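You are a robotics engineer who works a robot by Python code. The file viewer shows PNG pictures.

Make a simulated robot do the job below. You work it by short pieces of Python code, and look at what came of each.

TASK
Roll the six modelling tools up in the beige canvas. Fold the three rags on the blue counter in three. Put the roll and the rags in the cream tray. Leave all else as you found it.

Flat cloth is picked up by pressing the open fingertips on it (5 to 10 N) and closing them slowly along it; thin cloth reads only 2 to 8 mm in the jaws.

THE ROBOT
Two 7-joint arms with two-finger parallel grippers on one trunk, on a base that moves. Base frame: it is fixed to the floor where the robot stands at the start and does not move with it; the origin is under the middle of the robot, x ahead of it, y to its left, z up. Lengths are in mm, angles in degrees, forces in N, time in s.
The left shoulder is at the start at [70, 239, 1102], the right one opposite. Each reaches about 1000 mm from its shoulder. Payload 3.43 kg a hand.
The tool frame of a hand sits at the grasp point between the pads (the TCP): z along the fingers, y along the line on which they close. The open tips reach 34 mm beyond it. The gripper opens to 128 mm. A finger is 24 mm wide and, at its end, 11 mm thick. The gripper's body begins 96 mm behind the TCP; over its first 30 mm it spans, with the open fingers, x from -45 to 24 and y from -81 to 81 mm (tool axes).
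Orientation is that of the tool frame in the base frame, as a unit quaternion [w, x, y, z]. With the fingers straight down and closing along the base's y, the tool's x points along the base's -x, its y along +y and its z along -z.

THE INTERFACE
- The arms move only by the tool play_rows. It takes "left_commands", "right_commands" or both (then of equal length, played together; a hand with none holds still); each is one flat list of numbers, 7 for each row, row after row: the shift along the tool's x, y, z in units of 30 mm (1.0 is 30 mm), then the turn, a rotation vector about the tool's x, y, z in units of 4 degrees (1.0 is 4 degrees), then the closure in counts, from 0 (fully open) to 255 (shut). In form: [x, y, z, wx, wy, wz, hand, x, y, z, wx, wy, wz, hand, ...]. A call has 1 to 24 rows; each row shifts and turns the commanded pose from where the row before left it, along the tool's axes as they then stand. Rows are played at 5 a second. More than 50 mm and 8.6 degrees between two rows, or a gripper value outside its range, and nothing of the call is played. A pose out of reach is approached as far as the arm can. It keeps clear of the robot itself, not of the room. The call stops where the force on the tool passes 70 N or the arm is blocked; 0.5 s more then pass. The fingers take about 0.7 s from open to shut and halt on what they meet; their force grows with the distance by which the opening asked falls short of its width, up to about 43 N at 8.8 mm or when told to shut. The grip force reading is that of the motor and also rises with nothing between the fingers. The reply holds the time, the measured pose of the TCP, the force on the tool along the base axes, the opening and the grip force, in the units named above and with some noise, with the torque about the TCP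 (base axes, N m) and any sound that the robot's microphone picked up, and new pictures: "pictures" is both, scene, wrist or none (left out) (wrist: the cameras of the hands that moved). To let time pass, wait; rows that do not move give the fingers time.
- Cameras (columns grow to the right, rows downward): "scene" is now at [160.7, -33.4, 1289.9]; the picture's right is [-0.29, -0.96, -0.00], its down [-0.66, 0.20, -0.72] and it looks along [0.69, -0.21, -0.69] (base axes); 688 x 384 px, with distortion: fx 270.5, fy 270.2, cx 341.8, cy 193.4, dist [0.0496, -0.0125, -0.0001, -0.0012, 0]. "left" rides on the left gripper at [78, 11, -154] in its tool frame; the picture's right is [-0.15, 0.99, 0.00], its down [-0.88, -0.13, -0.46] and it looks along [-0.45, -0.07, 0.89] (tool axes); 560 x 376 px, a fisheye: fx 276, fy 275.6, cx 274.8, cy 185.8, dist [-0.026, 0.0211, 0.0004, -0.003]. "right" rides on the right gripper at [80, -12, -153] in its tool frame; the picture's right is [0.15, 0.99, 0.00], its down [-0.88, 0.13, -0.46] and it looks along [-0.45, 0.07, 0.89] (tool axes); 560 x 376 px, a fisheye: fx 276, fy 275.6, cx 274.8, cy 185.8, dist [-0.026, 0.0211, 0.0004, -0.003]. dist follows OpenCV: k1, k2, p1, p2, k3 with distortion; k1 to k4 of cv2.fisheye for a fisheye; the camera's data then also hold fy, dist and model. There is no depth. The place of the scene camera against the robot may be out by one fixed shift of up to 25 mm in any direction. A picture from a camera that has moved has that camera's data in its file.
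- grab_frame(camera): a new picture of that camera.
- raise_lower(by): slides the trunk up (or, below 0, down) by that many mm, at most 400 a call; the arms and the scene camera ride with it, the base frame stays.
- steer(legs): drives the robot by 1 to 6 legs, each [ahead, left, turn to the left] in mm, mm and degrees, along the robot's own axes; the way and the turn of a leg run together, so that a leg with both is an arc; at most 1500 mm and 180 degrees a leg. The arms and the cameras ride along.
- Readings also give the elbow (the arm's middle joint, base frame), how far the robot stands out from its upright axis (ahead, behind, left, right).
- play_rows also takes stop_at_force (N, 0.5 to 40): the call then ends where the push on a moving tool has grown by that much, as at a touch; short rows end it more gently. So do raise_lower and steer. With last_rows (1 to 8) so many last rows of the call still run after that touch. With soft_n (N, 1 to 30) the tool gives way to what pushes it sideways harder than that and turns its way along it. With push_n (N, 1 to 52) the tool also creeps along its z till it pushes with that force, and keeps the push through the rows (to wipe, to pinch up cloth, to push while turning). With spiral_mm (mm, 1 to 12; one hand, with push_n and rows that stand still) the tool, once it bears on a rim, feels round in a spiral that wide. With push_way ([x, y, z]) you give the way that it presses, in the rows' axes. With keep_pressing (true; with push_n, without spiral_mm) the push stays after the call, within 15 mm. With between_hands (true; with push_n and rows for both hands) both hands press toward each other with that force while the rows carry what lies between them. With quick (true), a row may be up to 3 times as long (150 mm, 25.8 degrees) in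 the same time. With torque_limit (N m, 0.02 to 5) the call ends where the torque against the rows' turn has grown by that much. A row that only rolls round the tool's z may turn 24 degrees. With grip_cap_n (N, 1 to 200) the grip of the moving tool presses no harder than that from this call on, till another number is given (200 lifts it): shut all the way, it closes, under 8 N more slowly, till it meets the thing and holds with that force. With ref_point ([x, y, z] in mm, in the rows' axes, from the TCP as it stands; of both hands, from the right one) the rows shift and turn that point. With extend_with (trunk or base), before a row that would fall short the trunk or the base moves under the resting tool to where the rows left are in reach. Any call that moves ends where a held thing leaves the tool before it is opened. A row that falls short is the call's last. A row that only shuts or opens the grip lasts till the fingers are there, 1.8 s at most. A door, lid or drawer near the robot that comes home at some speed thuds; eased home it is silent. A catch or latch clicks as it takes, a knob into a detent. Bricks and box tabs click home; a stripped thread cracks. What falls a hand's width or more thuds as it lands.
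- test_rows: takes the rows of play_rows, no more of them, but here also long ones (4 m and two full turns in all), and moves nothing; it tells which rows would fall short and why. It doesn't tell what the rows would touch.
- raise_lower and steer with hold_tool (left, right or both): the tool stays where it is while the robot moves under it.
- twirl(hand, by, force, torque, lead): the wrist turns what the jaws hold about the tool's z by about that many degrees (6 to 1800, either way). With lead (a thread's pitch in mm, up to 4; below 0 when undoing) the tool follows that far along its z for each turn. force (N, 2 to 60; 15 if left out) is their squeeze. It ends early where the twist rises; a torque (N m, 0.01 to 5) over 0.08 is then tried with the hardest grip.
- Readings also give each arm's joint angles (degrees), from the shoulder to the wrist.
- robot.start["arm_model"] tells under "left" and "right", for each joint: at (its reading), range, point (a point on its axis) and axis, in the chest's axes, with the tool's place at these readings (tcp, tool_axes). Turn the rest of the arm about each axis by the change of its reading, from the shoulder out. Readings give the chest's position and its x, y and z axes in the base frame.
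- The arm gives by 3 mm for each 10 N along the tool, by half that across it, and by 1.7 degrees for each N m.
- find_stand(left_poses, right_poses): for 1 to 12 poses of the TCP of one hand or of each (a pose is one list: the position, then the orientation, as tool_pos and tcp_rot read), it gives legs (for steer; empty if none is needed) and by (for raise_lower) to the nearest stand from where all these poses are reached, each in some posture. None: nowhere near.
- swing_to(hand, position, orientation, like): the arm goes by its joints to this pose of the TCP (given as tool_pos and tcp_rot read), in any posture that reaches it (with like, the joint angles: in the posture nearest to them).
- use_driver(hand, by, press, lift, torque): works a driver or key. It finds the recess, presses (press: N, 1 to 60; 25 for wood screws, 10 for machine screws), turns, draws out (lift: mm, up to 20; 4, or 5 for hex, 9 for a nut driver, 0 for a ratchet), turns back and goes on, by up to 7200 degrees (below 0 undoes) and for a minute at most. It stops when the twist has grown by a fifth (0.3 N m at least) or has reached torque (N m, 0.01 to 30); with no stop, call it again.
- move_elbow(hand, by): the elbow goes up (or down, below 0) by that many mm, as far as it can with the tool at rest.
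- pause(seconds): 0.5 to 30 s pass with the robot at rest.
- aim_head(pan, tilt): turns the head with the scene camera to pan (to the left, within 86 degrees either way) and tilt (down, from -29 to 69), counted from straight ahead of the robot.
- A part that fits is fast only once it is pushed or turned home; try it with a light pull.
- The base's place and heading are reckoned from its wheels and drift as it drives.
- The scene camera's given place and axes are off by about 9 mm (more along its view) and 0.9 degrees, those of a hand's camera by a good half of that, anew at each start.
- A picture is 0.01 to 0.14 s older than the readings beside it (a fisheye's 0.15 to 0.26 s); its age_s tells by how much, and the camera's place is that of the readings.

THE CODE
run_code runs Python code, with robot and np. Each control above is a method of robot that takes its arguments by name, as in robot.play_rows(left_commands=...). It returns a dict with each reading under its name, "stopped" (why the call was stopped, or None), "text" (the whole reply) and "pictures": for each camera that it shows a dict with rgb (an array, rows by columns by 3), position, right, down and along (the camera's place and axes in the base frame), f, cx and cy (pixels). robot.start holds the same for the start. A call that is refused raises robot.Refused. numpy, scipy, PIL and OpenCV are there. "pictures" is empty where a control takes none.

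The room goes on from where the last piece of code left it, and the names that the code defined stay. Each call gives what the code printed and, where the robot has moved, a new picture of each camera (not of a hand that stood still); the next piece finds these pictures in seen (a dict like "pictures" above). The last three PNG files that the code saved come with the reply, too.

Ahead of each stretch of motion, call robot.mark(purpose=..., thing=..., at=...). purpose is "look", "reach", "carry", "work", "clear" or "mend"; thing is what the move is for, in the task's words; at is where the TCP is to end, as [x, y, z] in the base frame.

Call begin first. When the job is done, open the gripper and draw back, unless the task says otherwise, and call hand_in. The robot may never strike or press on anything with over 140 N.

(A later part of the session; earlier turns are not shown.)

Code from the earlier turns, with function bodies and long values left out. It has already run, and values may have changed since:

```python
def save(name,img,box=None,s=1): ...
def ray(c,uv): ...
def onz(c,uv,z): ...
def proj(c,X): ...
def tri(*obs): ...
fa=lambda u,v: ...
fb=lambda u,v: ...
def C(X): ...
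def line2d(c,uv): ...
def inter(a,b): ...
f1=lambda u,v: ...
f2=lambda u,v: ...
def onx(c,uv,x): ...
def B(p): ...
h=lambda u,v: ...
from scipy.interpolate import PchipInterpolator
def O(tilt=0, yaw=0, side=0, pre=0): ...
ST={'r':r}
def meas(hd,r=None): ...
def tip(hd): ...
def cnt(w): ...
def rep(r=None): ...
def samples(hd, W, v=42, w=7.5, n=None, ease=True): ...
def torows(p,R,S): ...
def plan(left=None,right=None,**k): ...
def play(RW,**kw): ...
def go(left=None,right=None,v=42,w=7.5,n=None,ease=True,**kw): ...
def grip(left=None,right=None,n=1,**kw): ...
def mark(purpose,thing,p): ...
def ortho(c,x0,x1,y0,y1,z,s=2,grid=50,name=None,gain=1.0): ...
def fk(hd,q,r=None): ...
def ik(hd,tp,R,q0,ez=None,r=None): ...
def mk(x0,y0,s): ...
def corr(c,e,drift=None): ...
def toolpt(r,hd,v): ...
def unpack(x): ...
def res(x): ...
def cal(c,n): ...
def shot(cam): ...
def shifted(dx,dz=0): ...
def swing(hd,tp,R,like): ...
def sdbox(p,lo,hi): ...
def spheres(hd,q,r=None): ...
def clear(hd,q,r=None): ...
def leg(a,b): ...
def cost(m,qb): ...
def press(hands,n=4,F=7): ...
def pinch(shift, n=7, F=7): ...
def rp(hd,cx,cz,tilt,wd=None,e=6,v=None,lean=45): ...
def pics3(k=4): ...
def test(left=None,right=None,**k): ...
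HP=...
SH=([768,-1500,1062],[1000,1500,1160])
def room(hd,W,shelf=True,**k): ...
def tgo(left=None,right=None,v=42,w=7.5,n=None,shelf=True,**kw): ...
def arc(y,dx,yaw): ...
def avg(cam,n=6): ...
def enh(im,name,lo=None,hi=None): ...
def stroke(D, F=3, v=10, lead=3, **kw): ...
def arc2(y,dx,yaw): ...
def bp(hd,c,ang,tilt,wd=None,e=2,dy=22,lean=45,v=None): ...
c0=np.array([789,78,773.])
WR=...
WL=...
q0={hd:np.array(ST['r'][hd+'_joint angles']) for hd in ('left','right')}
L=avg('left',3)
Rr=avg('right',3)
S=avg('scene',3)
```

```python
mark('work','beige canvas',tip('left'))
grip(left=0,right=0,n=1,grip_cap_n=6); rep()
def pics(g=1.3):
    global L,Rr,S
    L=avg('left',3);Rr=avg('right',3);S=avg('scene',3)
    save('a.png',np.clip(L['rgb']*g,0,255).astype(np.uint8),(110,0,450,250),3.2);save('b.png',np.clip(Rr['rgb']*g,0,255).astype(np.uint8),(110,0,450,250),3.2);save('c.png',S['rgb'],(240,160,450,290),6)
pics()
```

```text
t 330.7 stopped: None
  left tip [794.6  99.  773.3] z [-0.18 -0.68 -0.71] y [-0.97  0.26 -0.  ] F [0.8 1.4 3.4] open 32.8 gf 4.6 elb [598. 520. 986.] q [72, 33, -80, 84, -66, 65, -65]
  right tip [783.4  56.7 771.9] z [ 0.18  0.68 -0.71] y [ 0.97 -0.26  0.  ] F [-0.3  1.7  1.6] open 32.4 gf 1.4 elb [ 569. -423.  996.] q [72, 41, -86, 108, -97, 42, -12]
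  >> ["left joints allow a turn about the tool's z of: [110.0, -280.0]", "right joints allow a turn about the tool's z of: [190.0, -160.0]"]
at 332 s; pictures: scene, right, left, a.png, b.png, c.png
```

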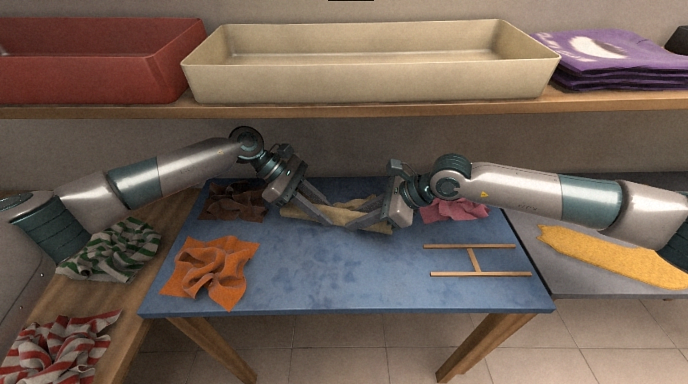

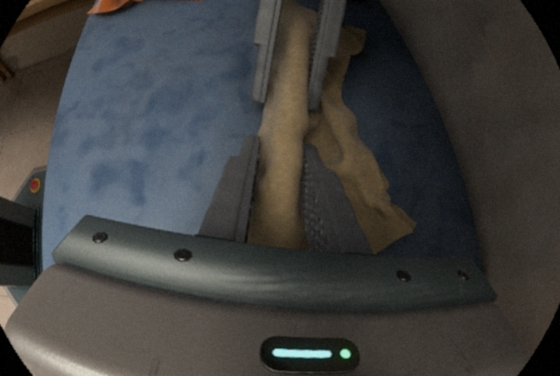

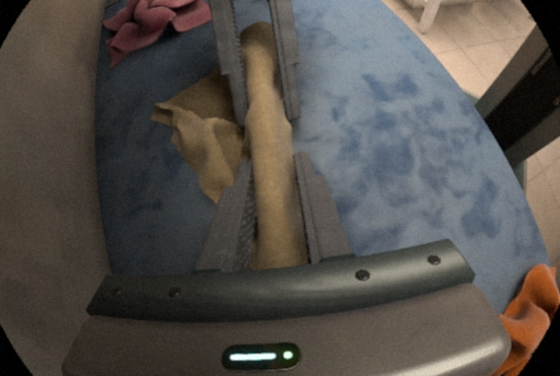

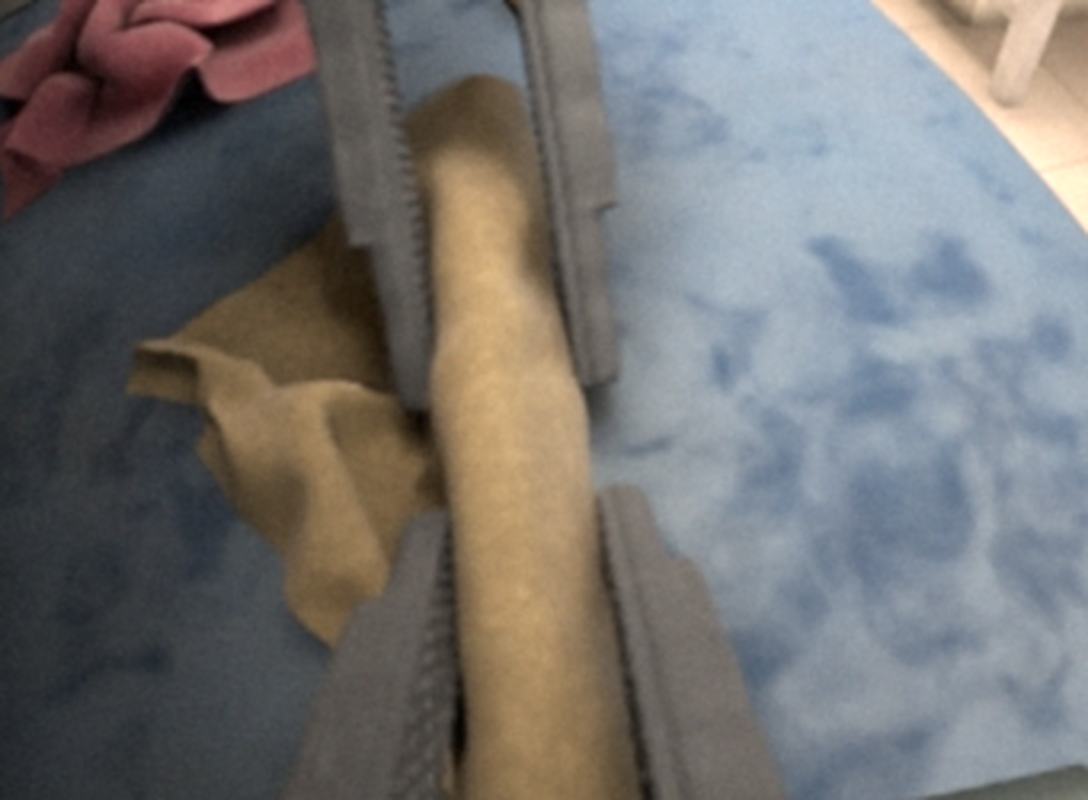

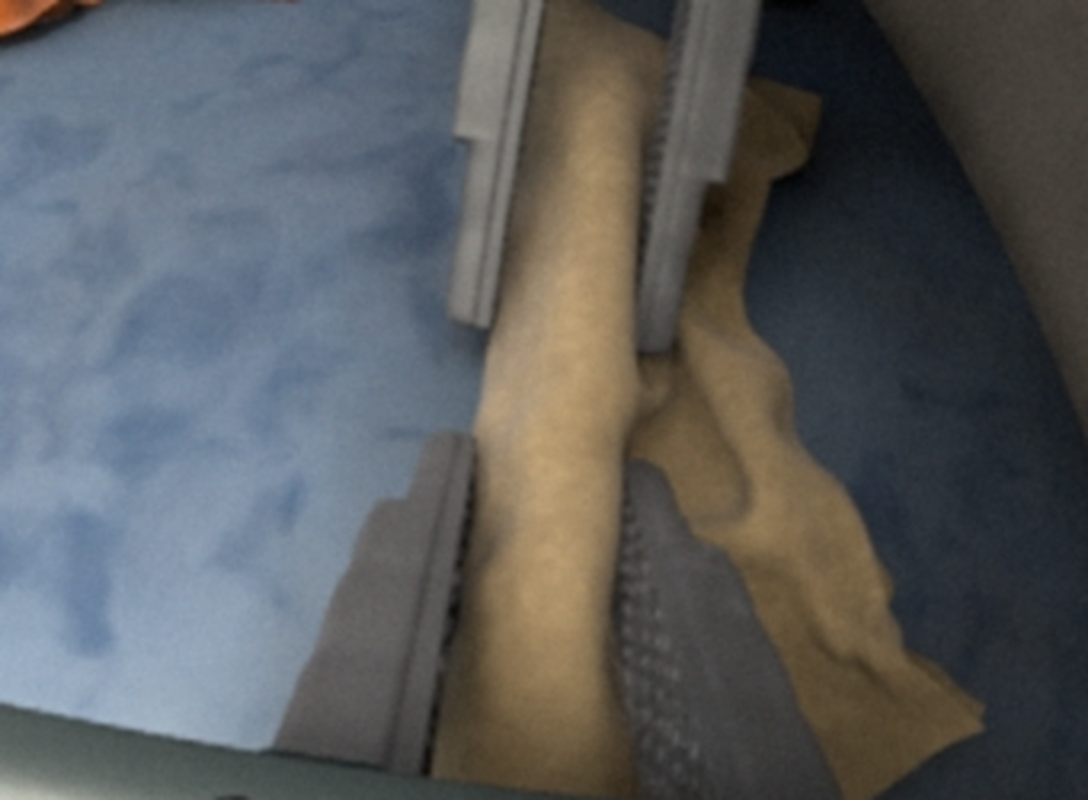

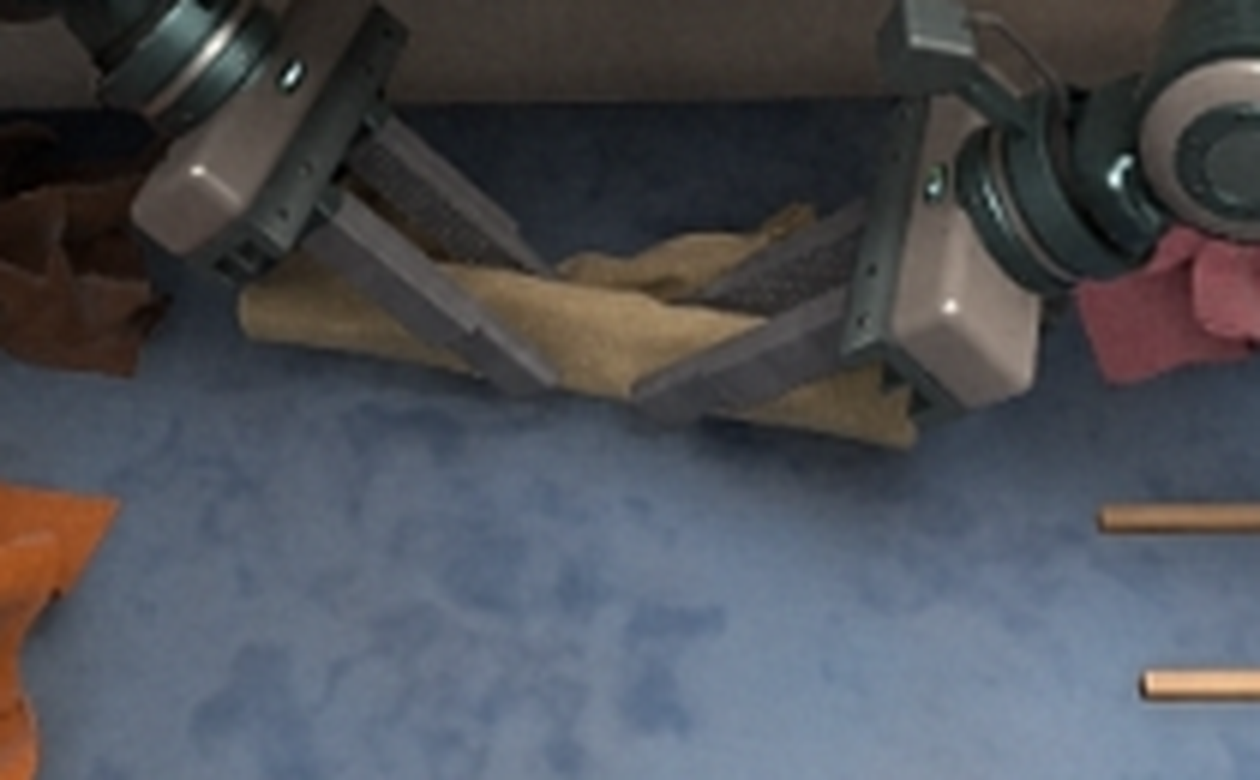

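```python
def rollrows(hd,K,N,dy=22,lean=45):
    # K: keys (u, cx,cy,cz, ang, tilt, e, opening)
    K=np.array(K,float); f=PchipInterpolator(K[:,0],K[:,1:]); u=np.ones(N); u[0]=.55;u[-1]=.45; u=np.cumsum(u)/u.sum()
    out=[]
    for x in u:
        k=f(min(x,1)); p,R,_=bp(hd,k[:3],k[3],k[4],e=k[5],dy=dy,lean=lean); out.append((p-R.apply([0,0,34]),R,float(cnt(k[6]))))
    m=[1e9]*3
    for p,R,g in out:
        w_=p+R.apply([0,0,-236]); P_=p+R.apply(HP)
        m[0]=min(m[0],sdbox(w_,*SH)-72,sdbox(P_,*SH).min()); m[1]=min(m[1],960-P_[:,0].max(),960-w_[0]-65); m[2]=min(m[2],sdbox(P_,[573,-1500,600],[975,1500,772]).min())
    print(hd,'room',np.round(m)); assert min(m)>-1
    return torows(*meas(hd),out)
def tplay(RW,**kw):
    t=robot.test_rows(**{hd+'_commands':[float(x) for x in rw[:24].ravel()] for hd,rw in RW.items()})
    assert 'every row is in reach' in t['text'],t['text'][:500]
    return play(RW,**kw)
K=[(0,789,78,778,15,0,5.5,0),(.25,776,78,791,11,9,5.5,0),(1,728,78,803,0,44,5.5,0)]
RW={hd:rollrows(hd,K,11) for hd in ('left','right')}
mark('work','beige canvas',(732,100,799))
tplay(RW); rep(); pics()
```

```text
left room [16. 52. 14.]
right room [ 31. 122.  14.]
t 334.6 stopped: None
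  left tip [732.5 100.8 797.2] z [ 0.49 -0.71 -0.51] y [-0.72  0.   -0.69] F [1.2 2.6 0.4] open 21.8 gf 7.4 elb [495. 614. 930.] q [55, 49, -77, 130, -146, 40, -18]
  right tip [732.3  56.2 799.1] z [ 0.49  0.71 -0.51] y [ 0.72 -0.01  0.69] F [0.4 1.4 0.7] open 21.4 gf 3.9 elb [ 512. -462.  949.] q [60, 48, -84, 130, -152, 39, -10]
  >> ["left joints allow a turn about the tool's z of: [180.0, -260.0]", "right joints allow a turn about the tool's z of: [260.0, -180.0]"]
at 335 s; pictures: scene, right, left, a.png, b.png, c.png
```

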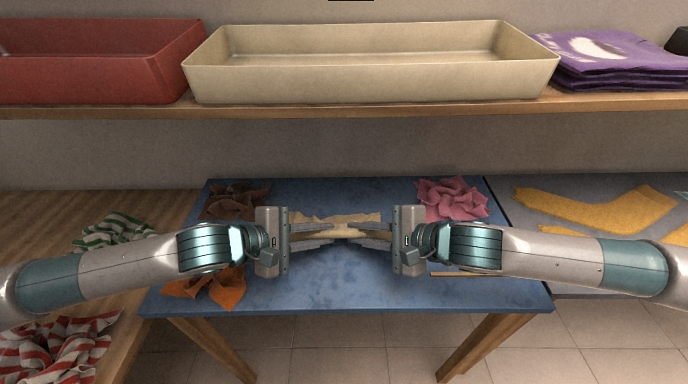

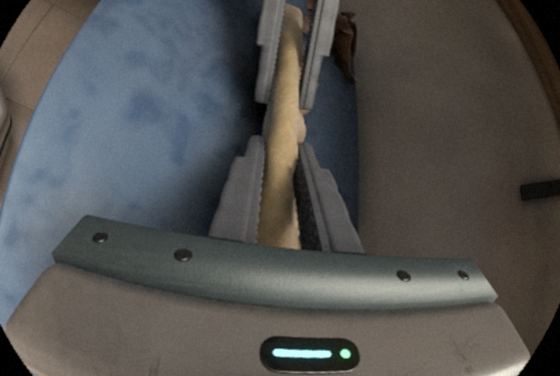

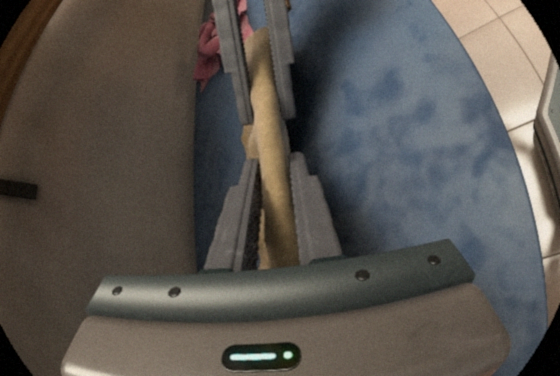

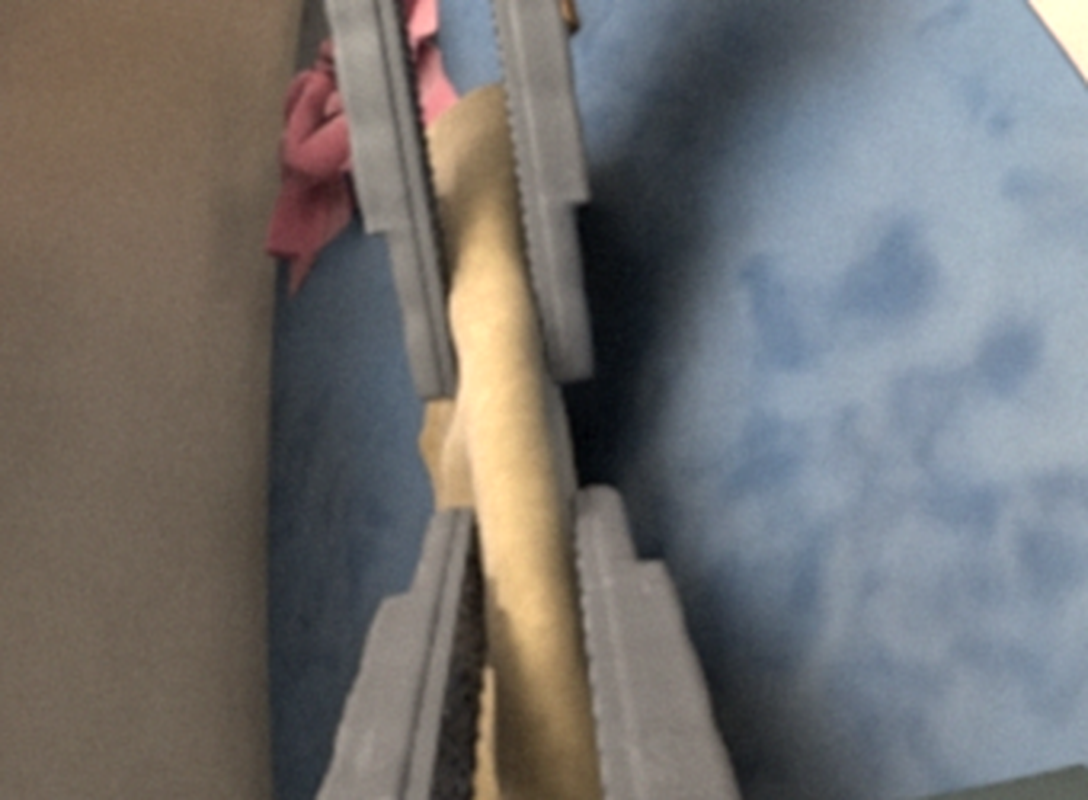

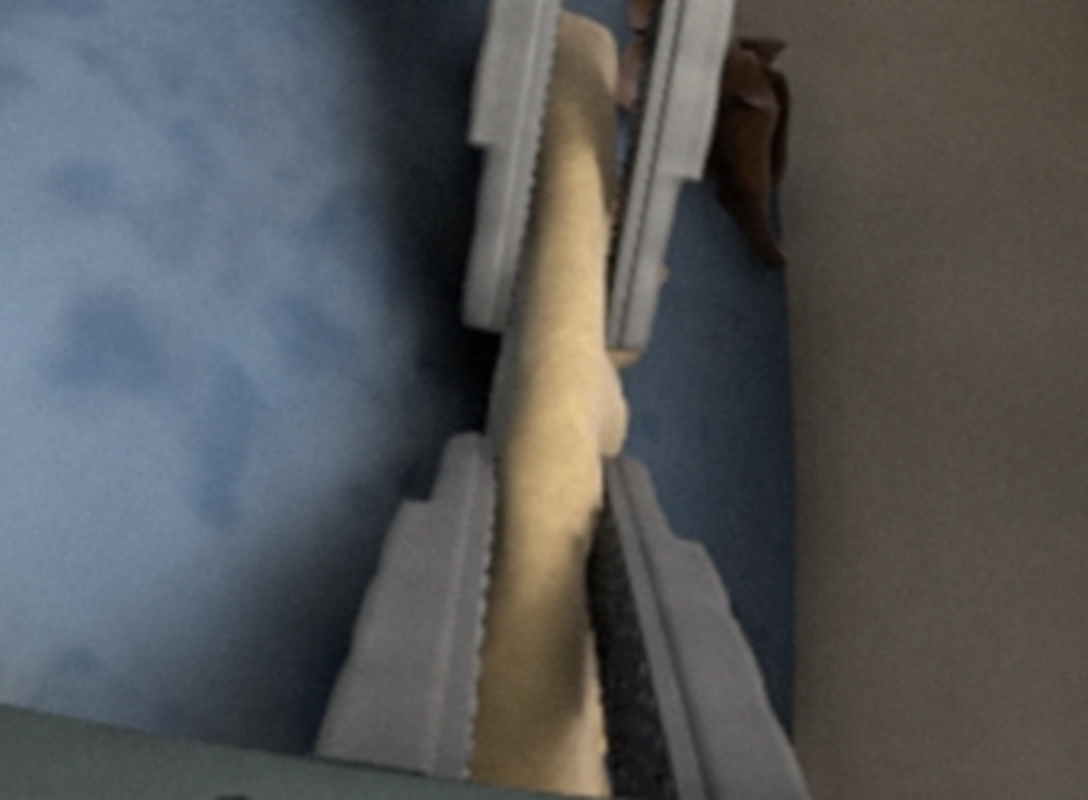

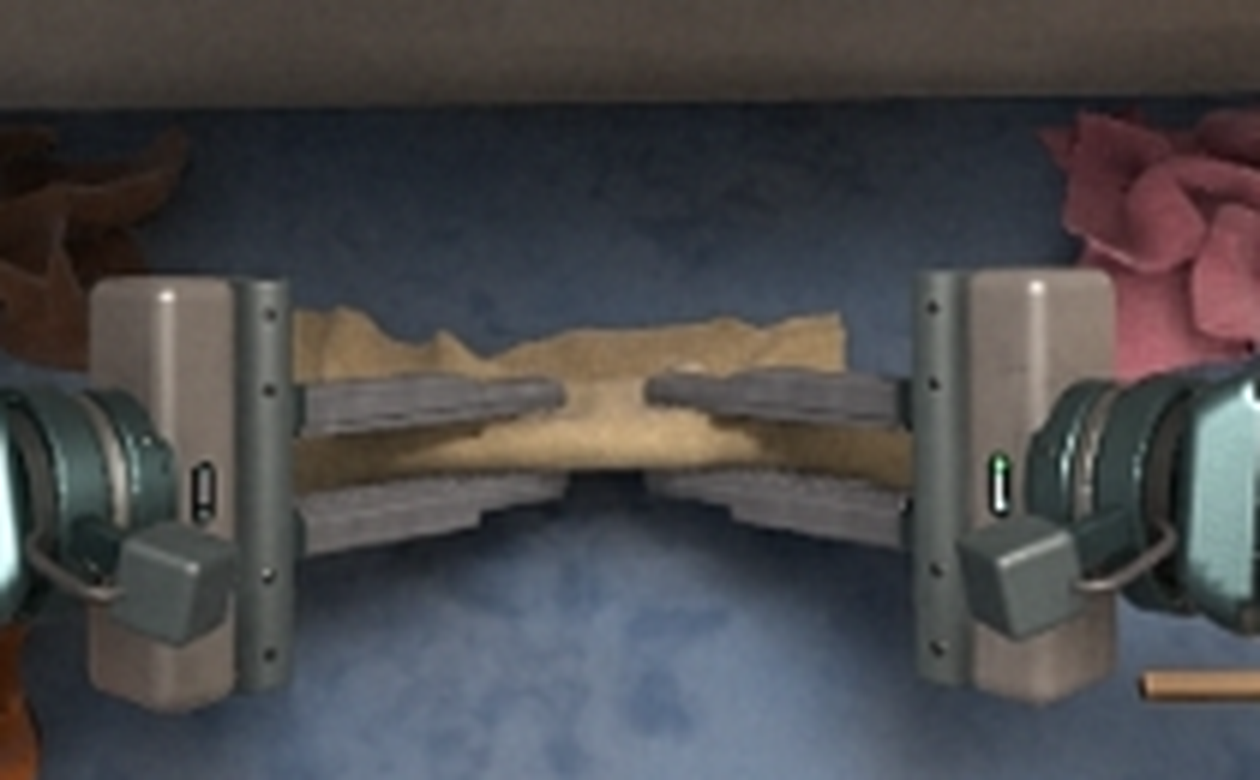

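```python
mark('work','beige canvas',(718,56,806))
grip(right=60)
KL=[(0,725.3,78.5,804.5,0,44,10,0),(.4,725,78.5,812,0,44,10,0),(1,725,78.5,812,0,44,10,0)]
KR=[(0,725.3,78.5,806,0,44,10,60),(.4,725,78.5,812,0,9,10,62),(1,725,78.5,812,0,-43,10,62)]
RW={'left':rollrows('left',KL,13),'right':rollrows('right',KR,13)}
tplay(RW); rep(); pics()
```

```text
left room [124. 211.  13.]
right room [ 1. 47. 21.]
t 339.3 stopped: None
  left tip [732.  100.4 805.6] z [ 0.49 -0.71 -0.51] y [-0.71  0.01 -0.7 ] F [-0.2  2.9 -1. ] open 22.2 gf 7.2 elb [497. 614. 933.] q [56, 49, -76, 131, -146, 41, -18]
  right tip [718.3  56.5 804.6] z [-0.48  0.71 -0.52] y [ 0.73 -0.   -0.68] F [0.6 1.  0.2] open 60.5 gf 0.4 elb [ 606. -369.  999.] q [74, 32, -87, 82, -43, 73, -36]
  >> ["left joints allow a turn about the tool's z of: [180.0, -260.0]", "right joints allow a turn about the tool's z of: [250.0, -150.0]"]
at 340 s; pictures: scene, right, left, a.png, b.png, c.png
```

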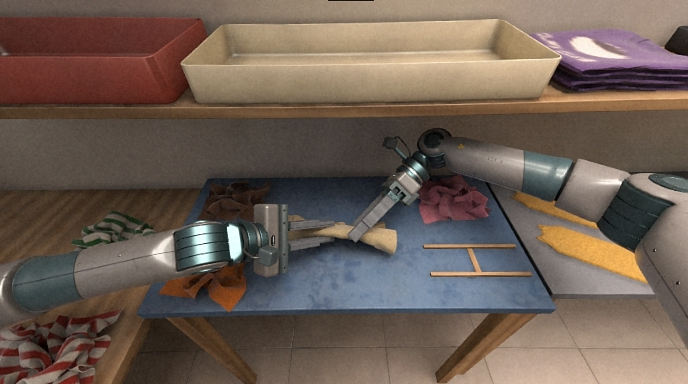

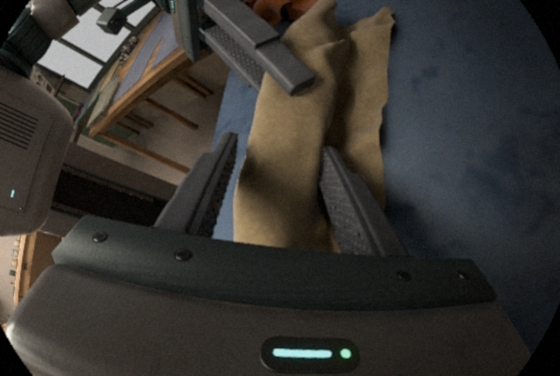

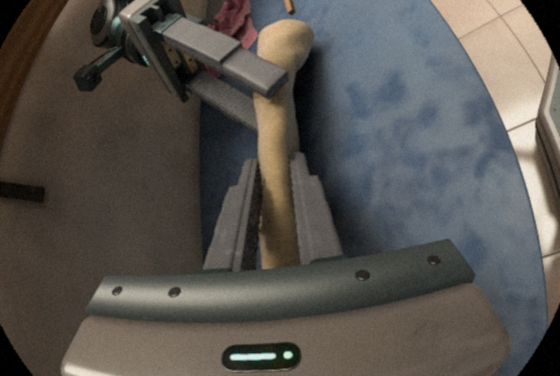

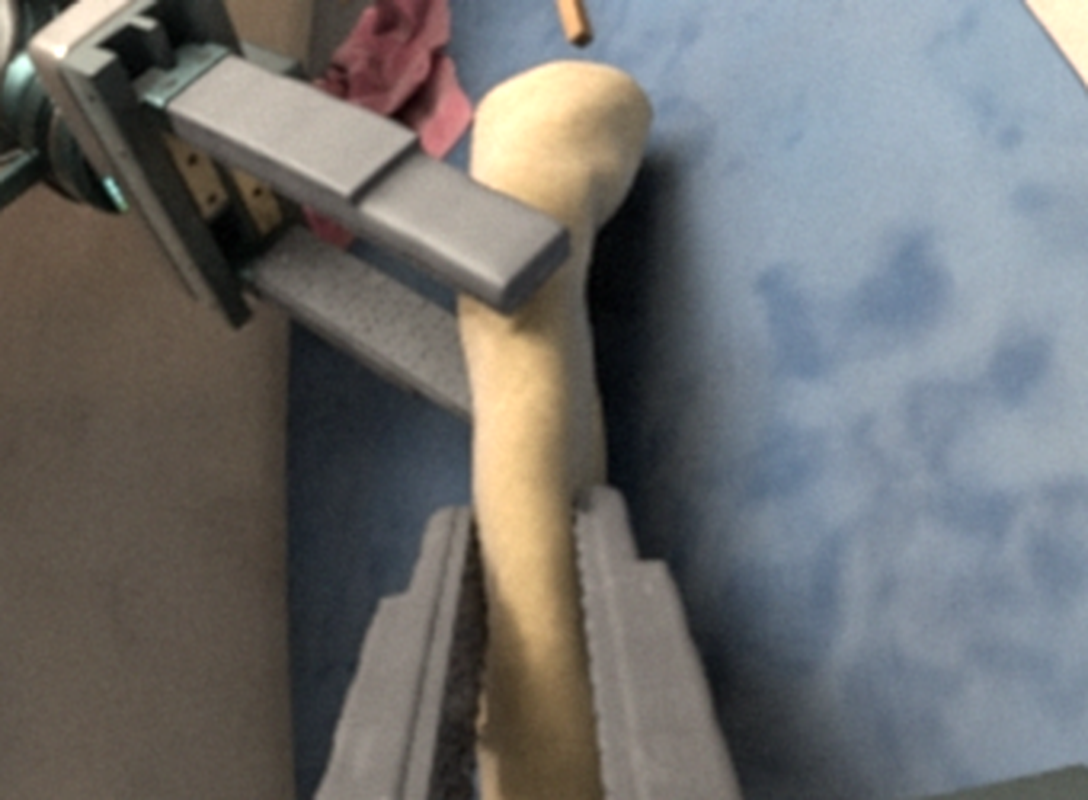

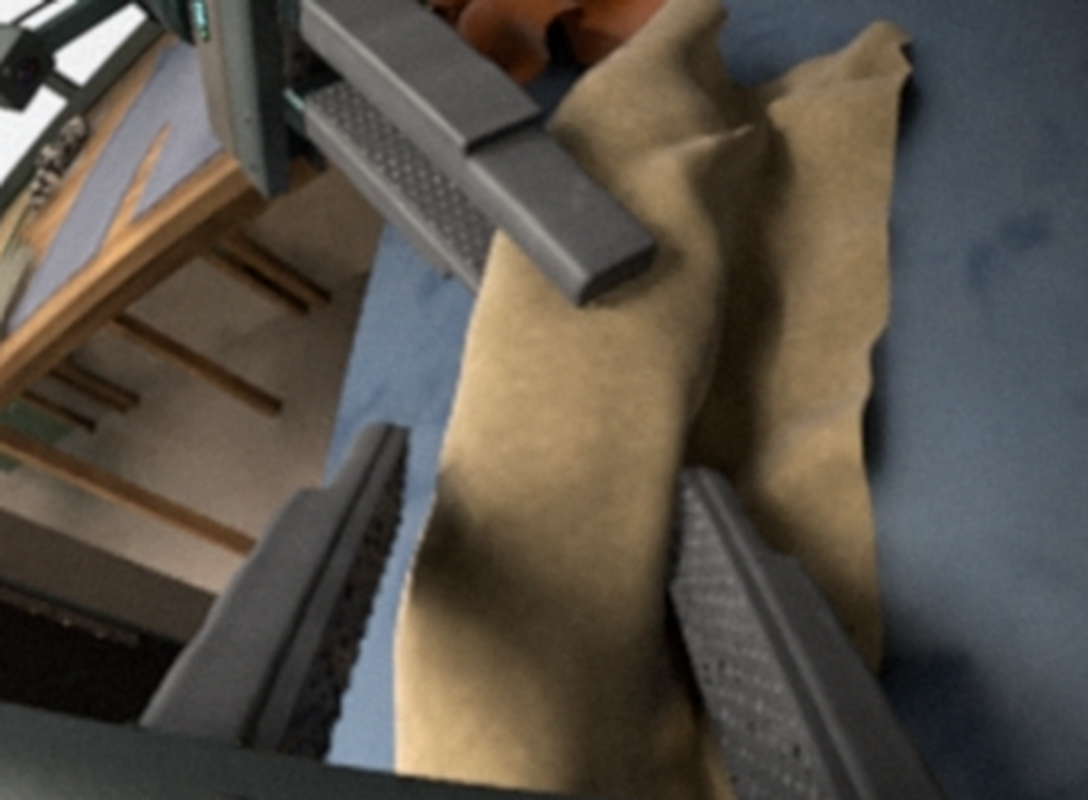

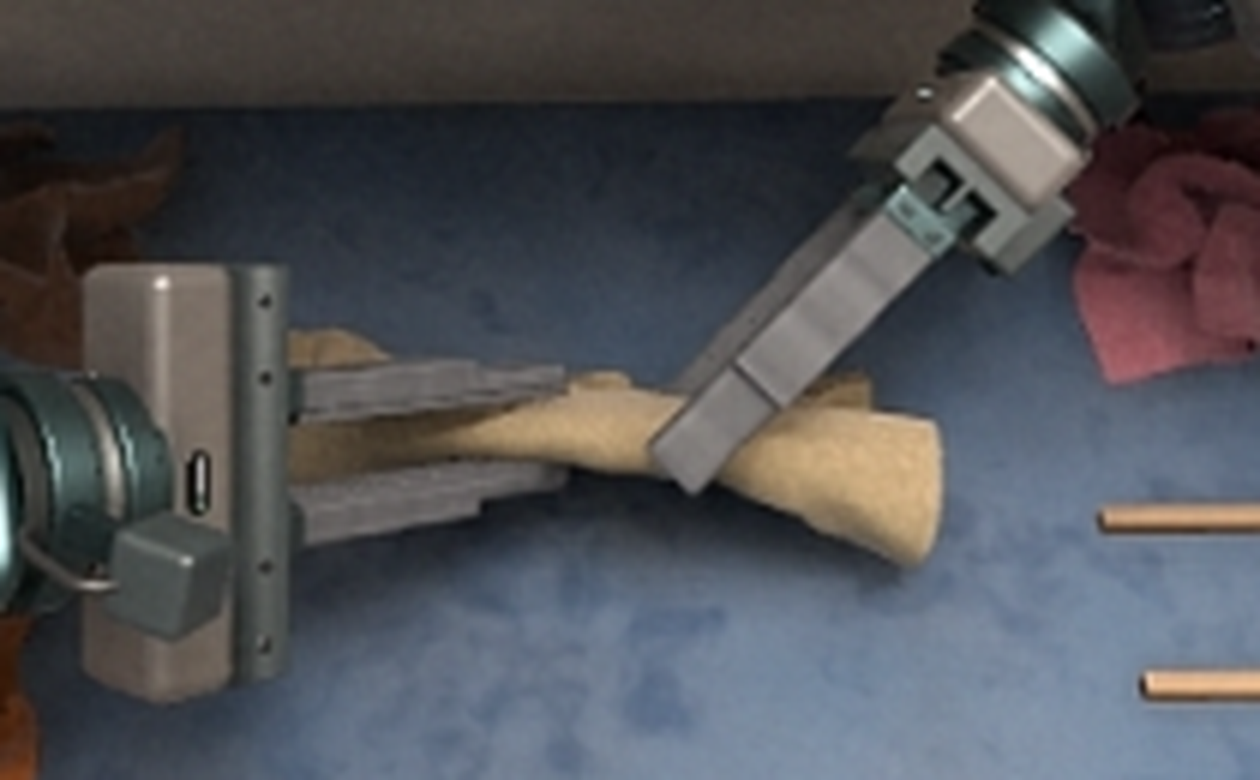

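```python
cc=np.array([725,78.5,812])+9*np.array([0.695,0,-0.719])
go(right=[bp('right',cc,0,-43,48,e=10,v=4)],ease=False,grip_cap_n=4)
grip(right=0,grip_cap_n=4); robot.pause(seconds=0.5); ST['r']=robot.pause(seconds=0.5); rep(); pics()
```

```text
t 345.8 stopped: None
  left tip [732.2 100.7 805.6] z [ 0.49 -0.71 -0.51] y [-0.71  0.   -0.7 ] F [-0.1  3.9 -1.7] open 22.6 gf 8.8 elb [497. 614. 933.] q [56, 49, -76, 131, -146, 41, -18]
  right tip [724.8  56.5 798. ] z [-0.49  0.71 -0.51] y [ 0.73 -0.   -0.69] F [-0.3  0.3  0.3] open 47.6 gf 2.8 elb [ 608. -362.  994.] q [74, 32, -87, 79, -43, 74, -37]
at 347 s; pictures: scene, right, a.png, b.png, c.png
```

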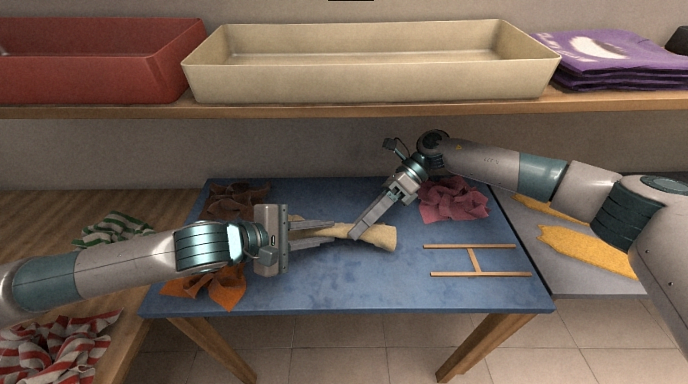

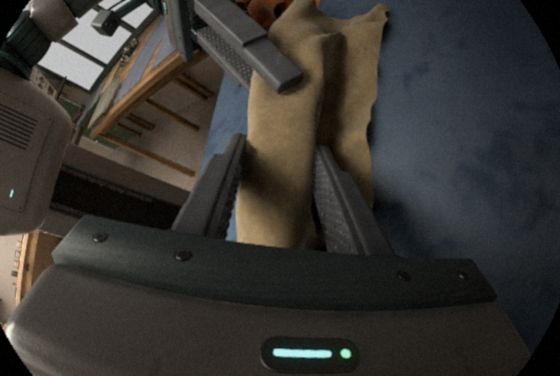

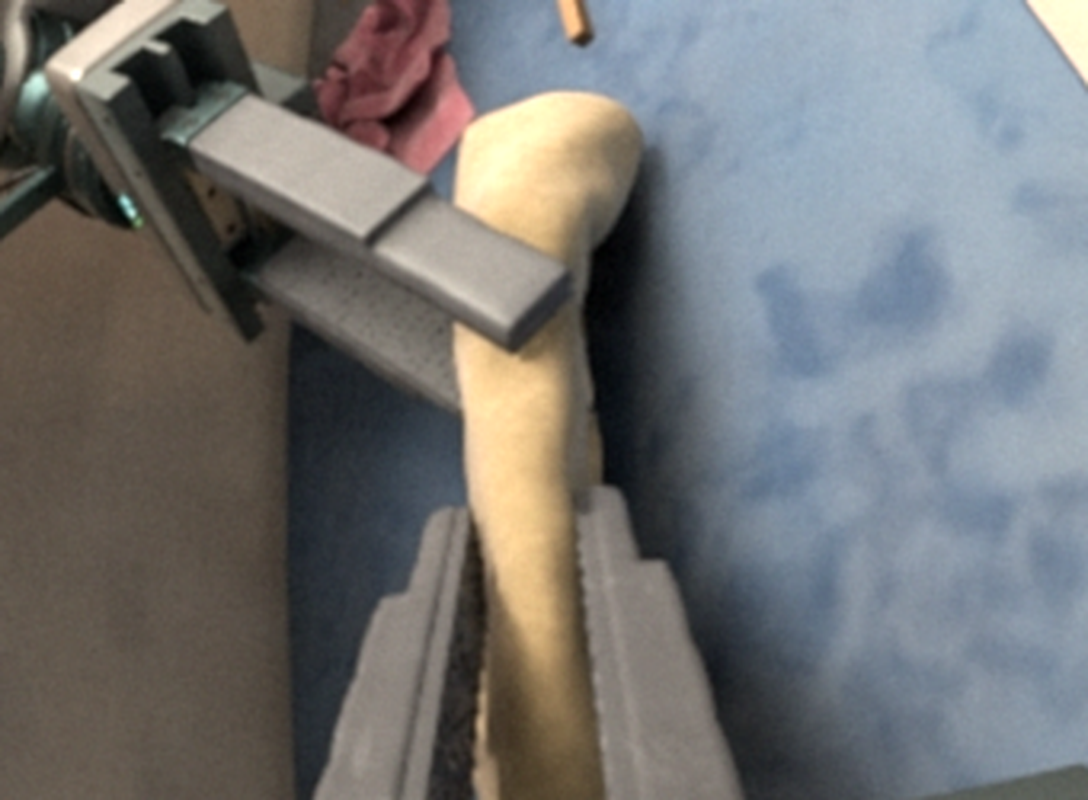

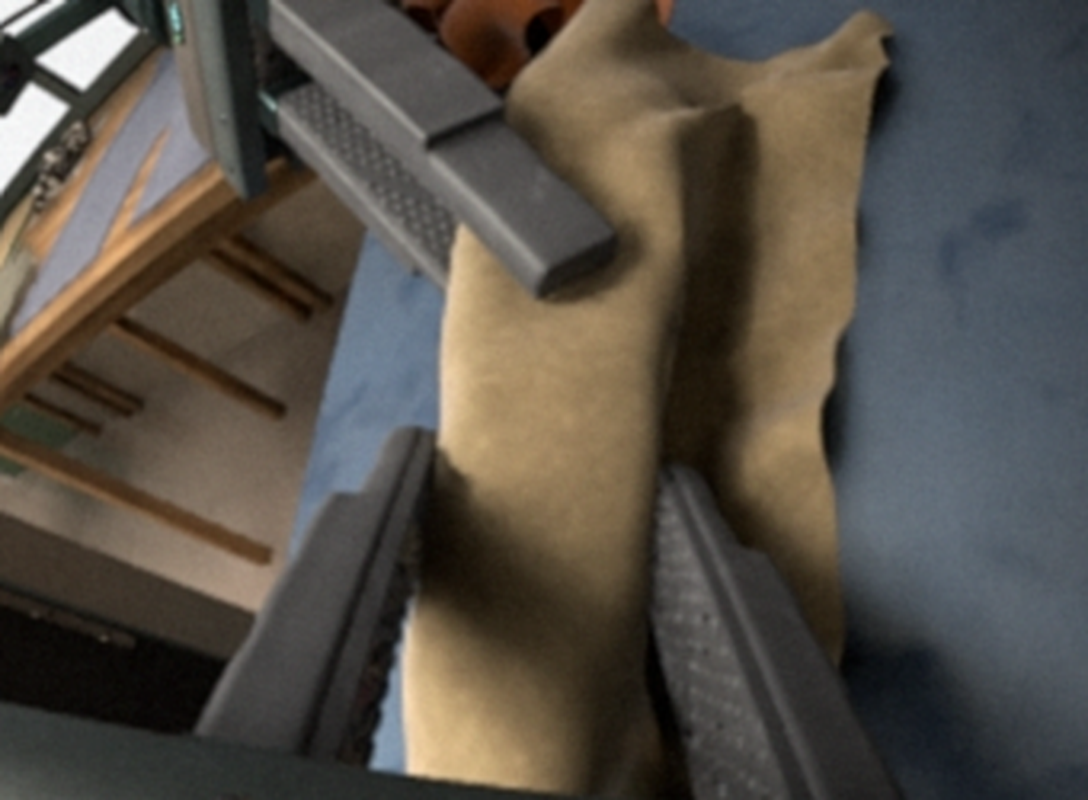

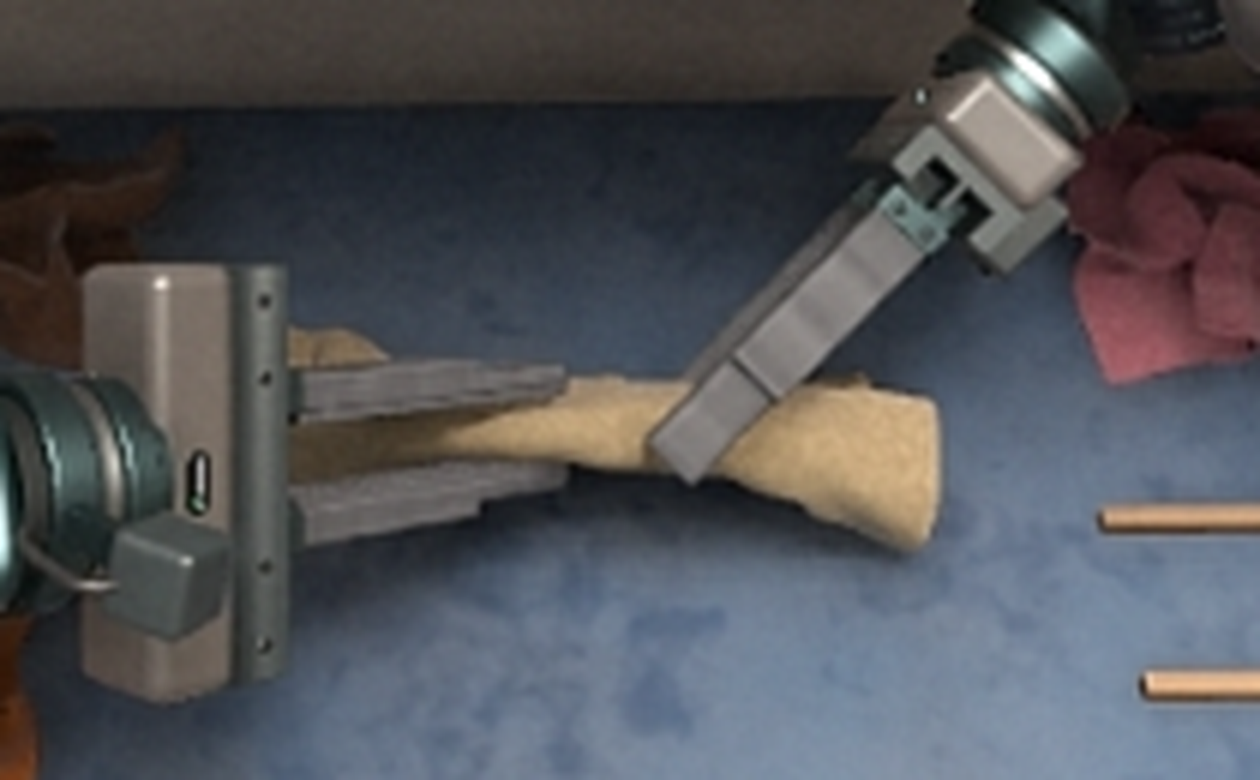

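```python
grip(right=0,grip_cap_n=6); rep()
grip(left=62); rep(); pics()
```

```text
t 350.2 stopped: None
  left tip [732.  100.4 805.3] z [ 0.49 -0.7  -0.51] y [-0.72  0.   -0.7 ] F [ 0.6  5.  -1.1] open 23.0 gf 5.6 elb [497. 614. 932.] q [56, 49, -76, 131, -146, 42, -18]
  right tip [724.4  56.6 798.2] z [-0.49  0.71 -0.52] y [ 0.73  0.   -0.68] F [-0.6 -0.5  0.1] open 44.9 gf 5.6 elb [ 608. -362.  995.] q [74, 32, -87, 79, -43, 74, -37]
  >> ["right joints allow a turn about the tool's z of: [250.0, -150.0]"]
STOP stopped in row 1 (right hand): the held thing left the tool; the commanded pose is now the measured one
t 351.3 stopped: stopped in row 1 (right hand): the held thing left the tool; the commanded pose is now the measured one
  left tip [731.9 100.8 805.6] z [ 0.49 -0.7  -0.51] y [-0.72  0.   -0.7 ] F [-0.1  3.4 -0.6] open 62.0 gf 0.0 elb [497. 614. 933.] q [56, 49, -76, 131, -146, 42, -18]
  right tip [724.5  57.4 798.2] z [-0.49  0.71 -0.51] y [ 0.73  0.   -0.68] F [-0.2  1.3  0.3] open 34.7 gf 0.2 elb [ 607. -361.  994.] q [74, 31, -87, 79, -43, 74, -37]
  >> ["left joints allow a turn about the tool's z of: [180.0, -260.0]", 'stopped in row 1 (right hand): the held thing left the tool; the commanded pose is now the measured one']
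at 352 s; pictures: scene, right, left, a.png, b.png, c.png
```

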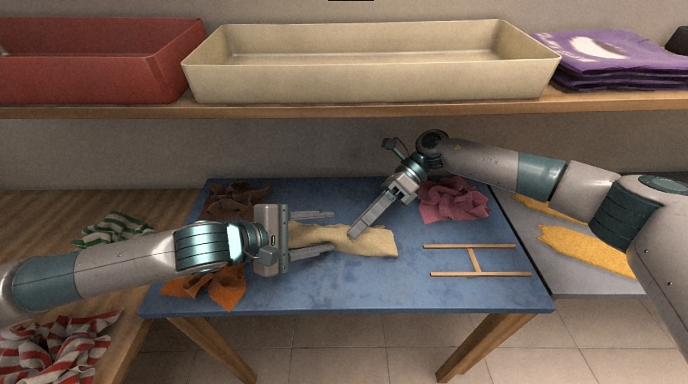

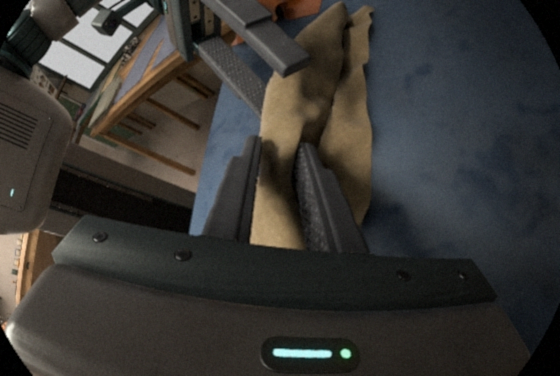

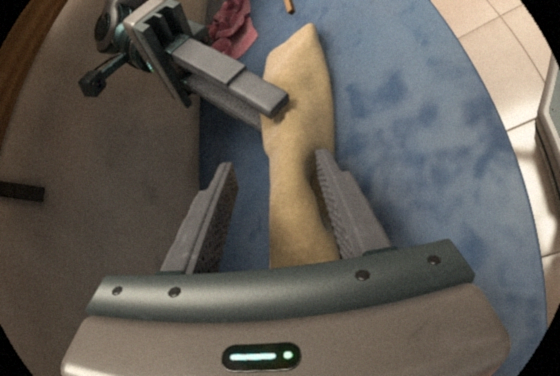

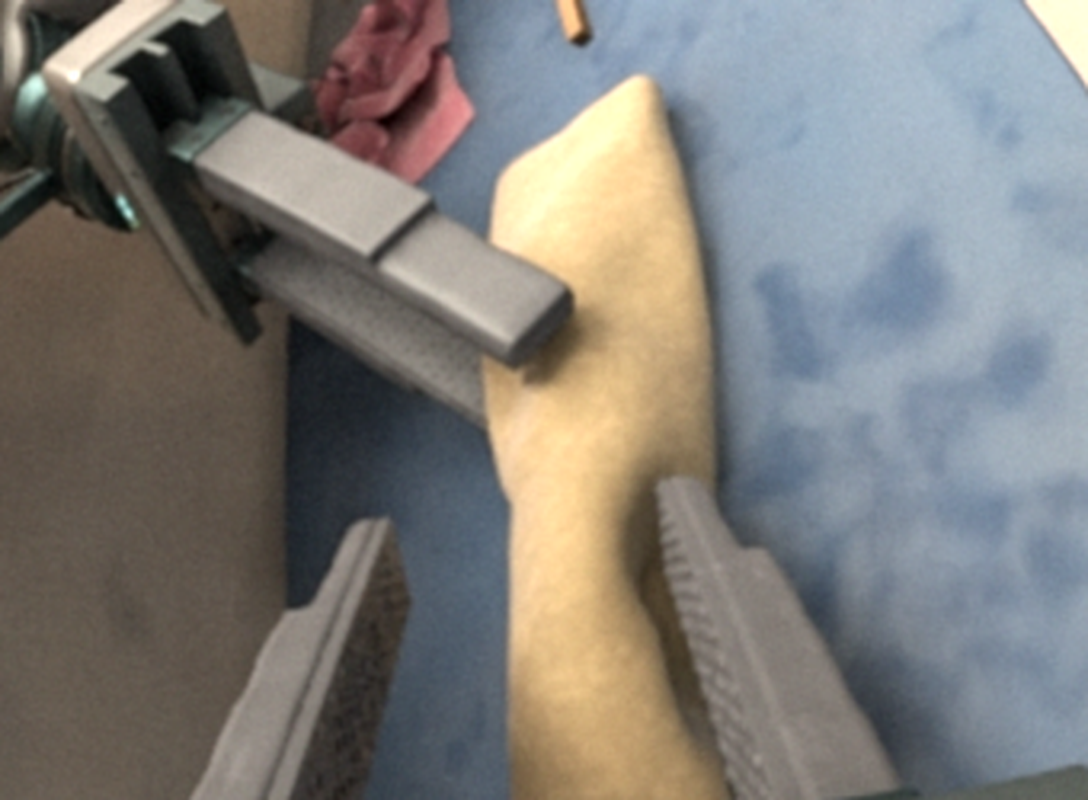

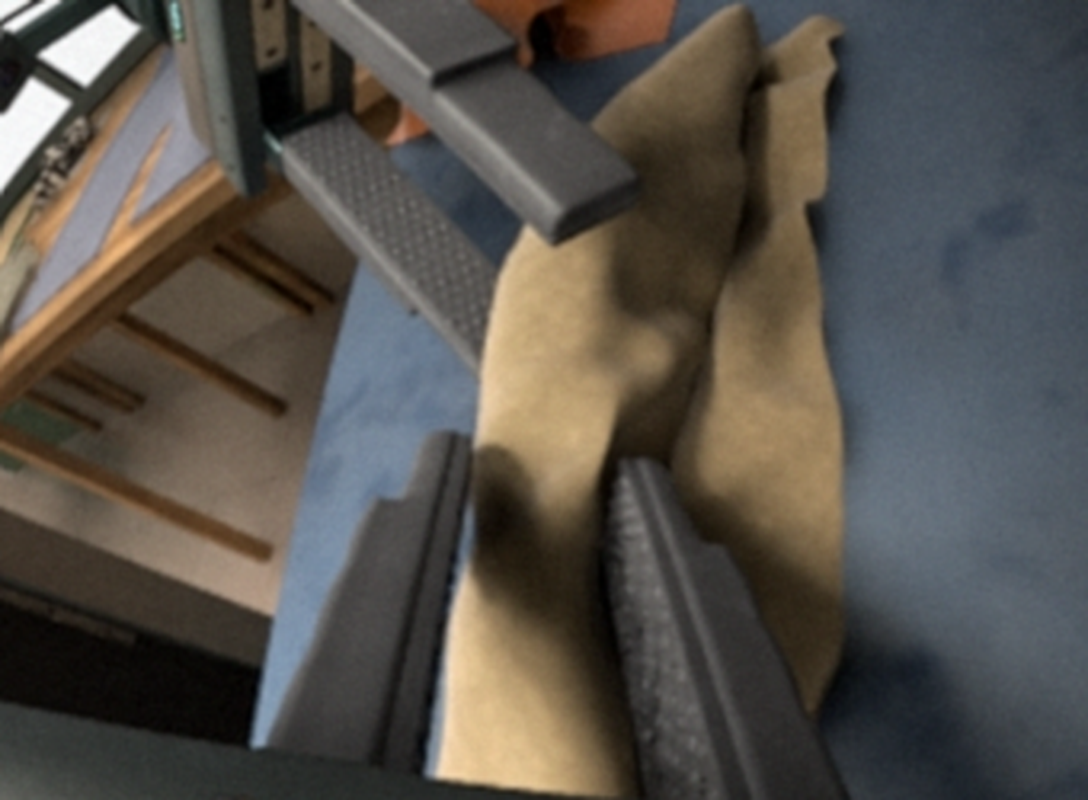

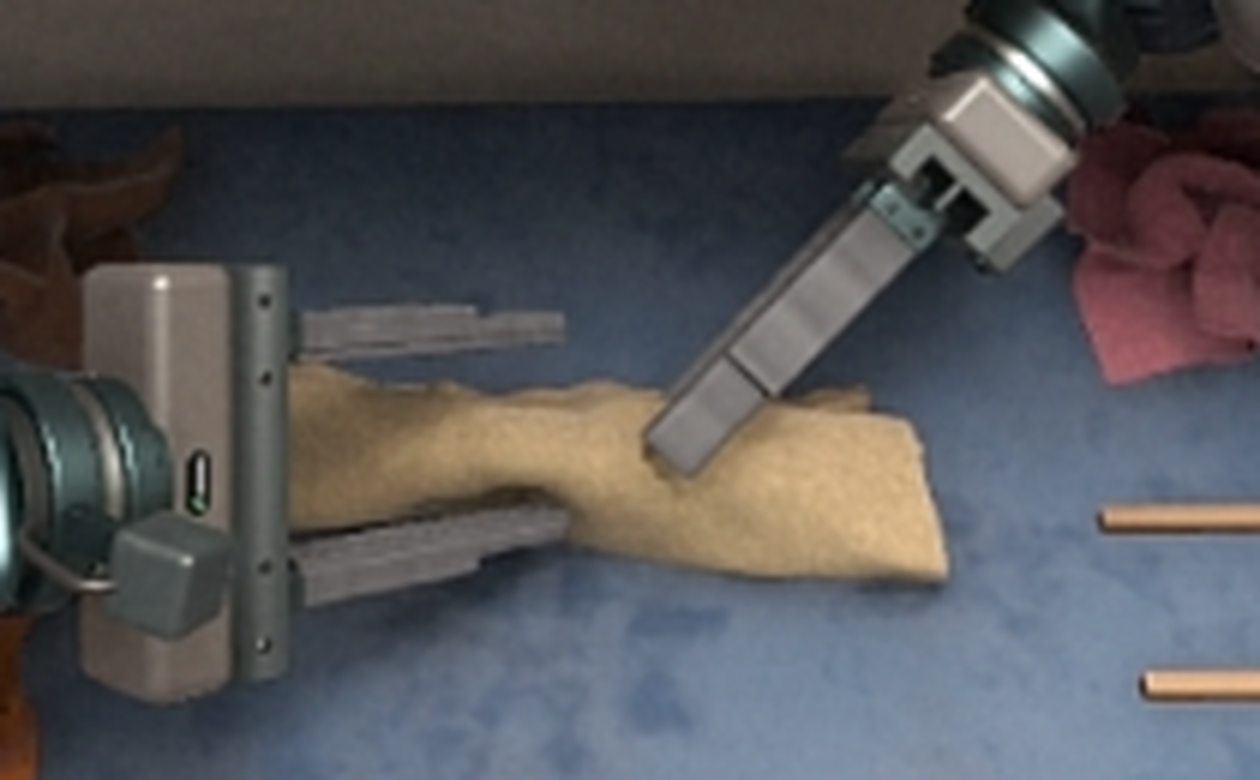

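```python
enh(ortho(L,640,860,-90,200,765,s=3.6,grid=20),'a.png');enh(ortho(Rr,640,860,-20,270,763,s=3.6,grid=20),'b.png');enh(ortho(S,640,860,-90,270,765,s=3.2,grid=20),'c.png')
print(C(L['position']),C(Rr['position']),C(S['position']))
```

```text
[586.8 178.  937.2] [840.4 -23.1 939.3] [ 356.3   73.  1307.8]
at 352 s; pictures: a.png, b.png, c.png
```

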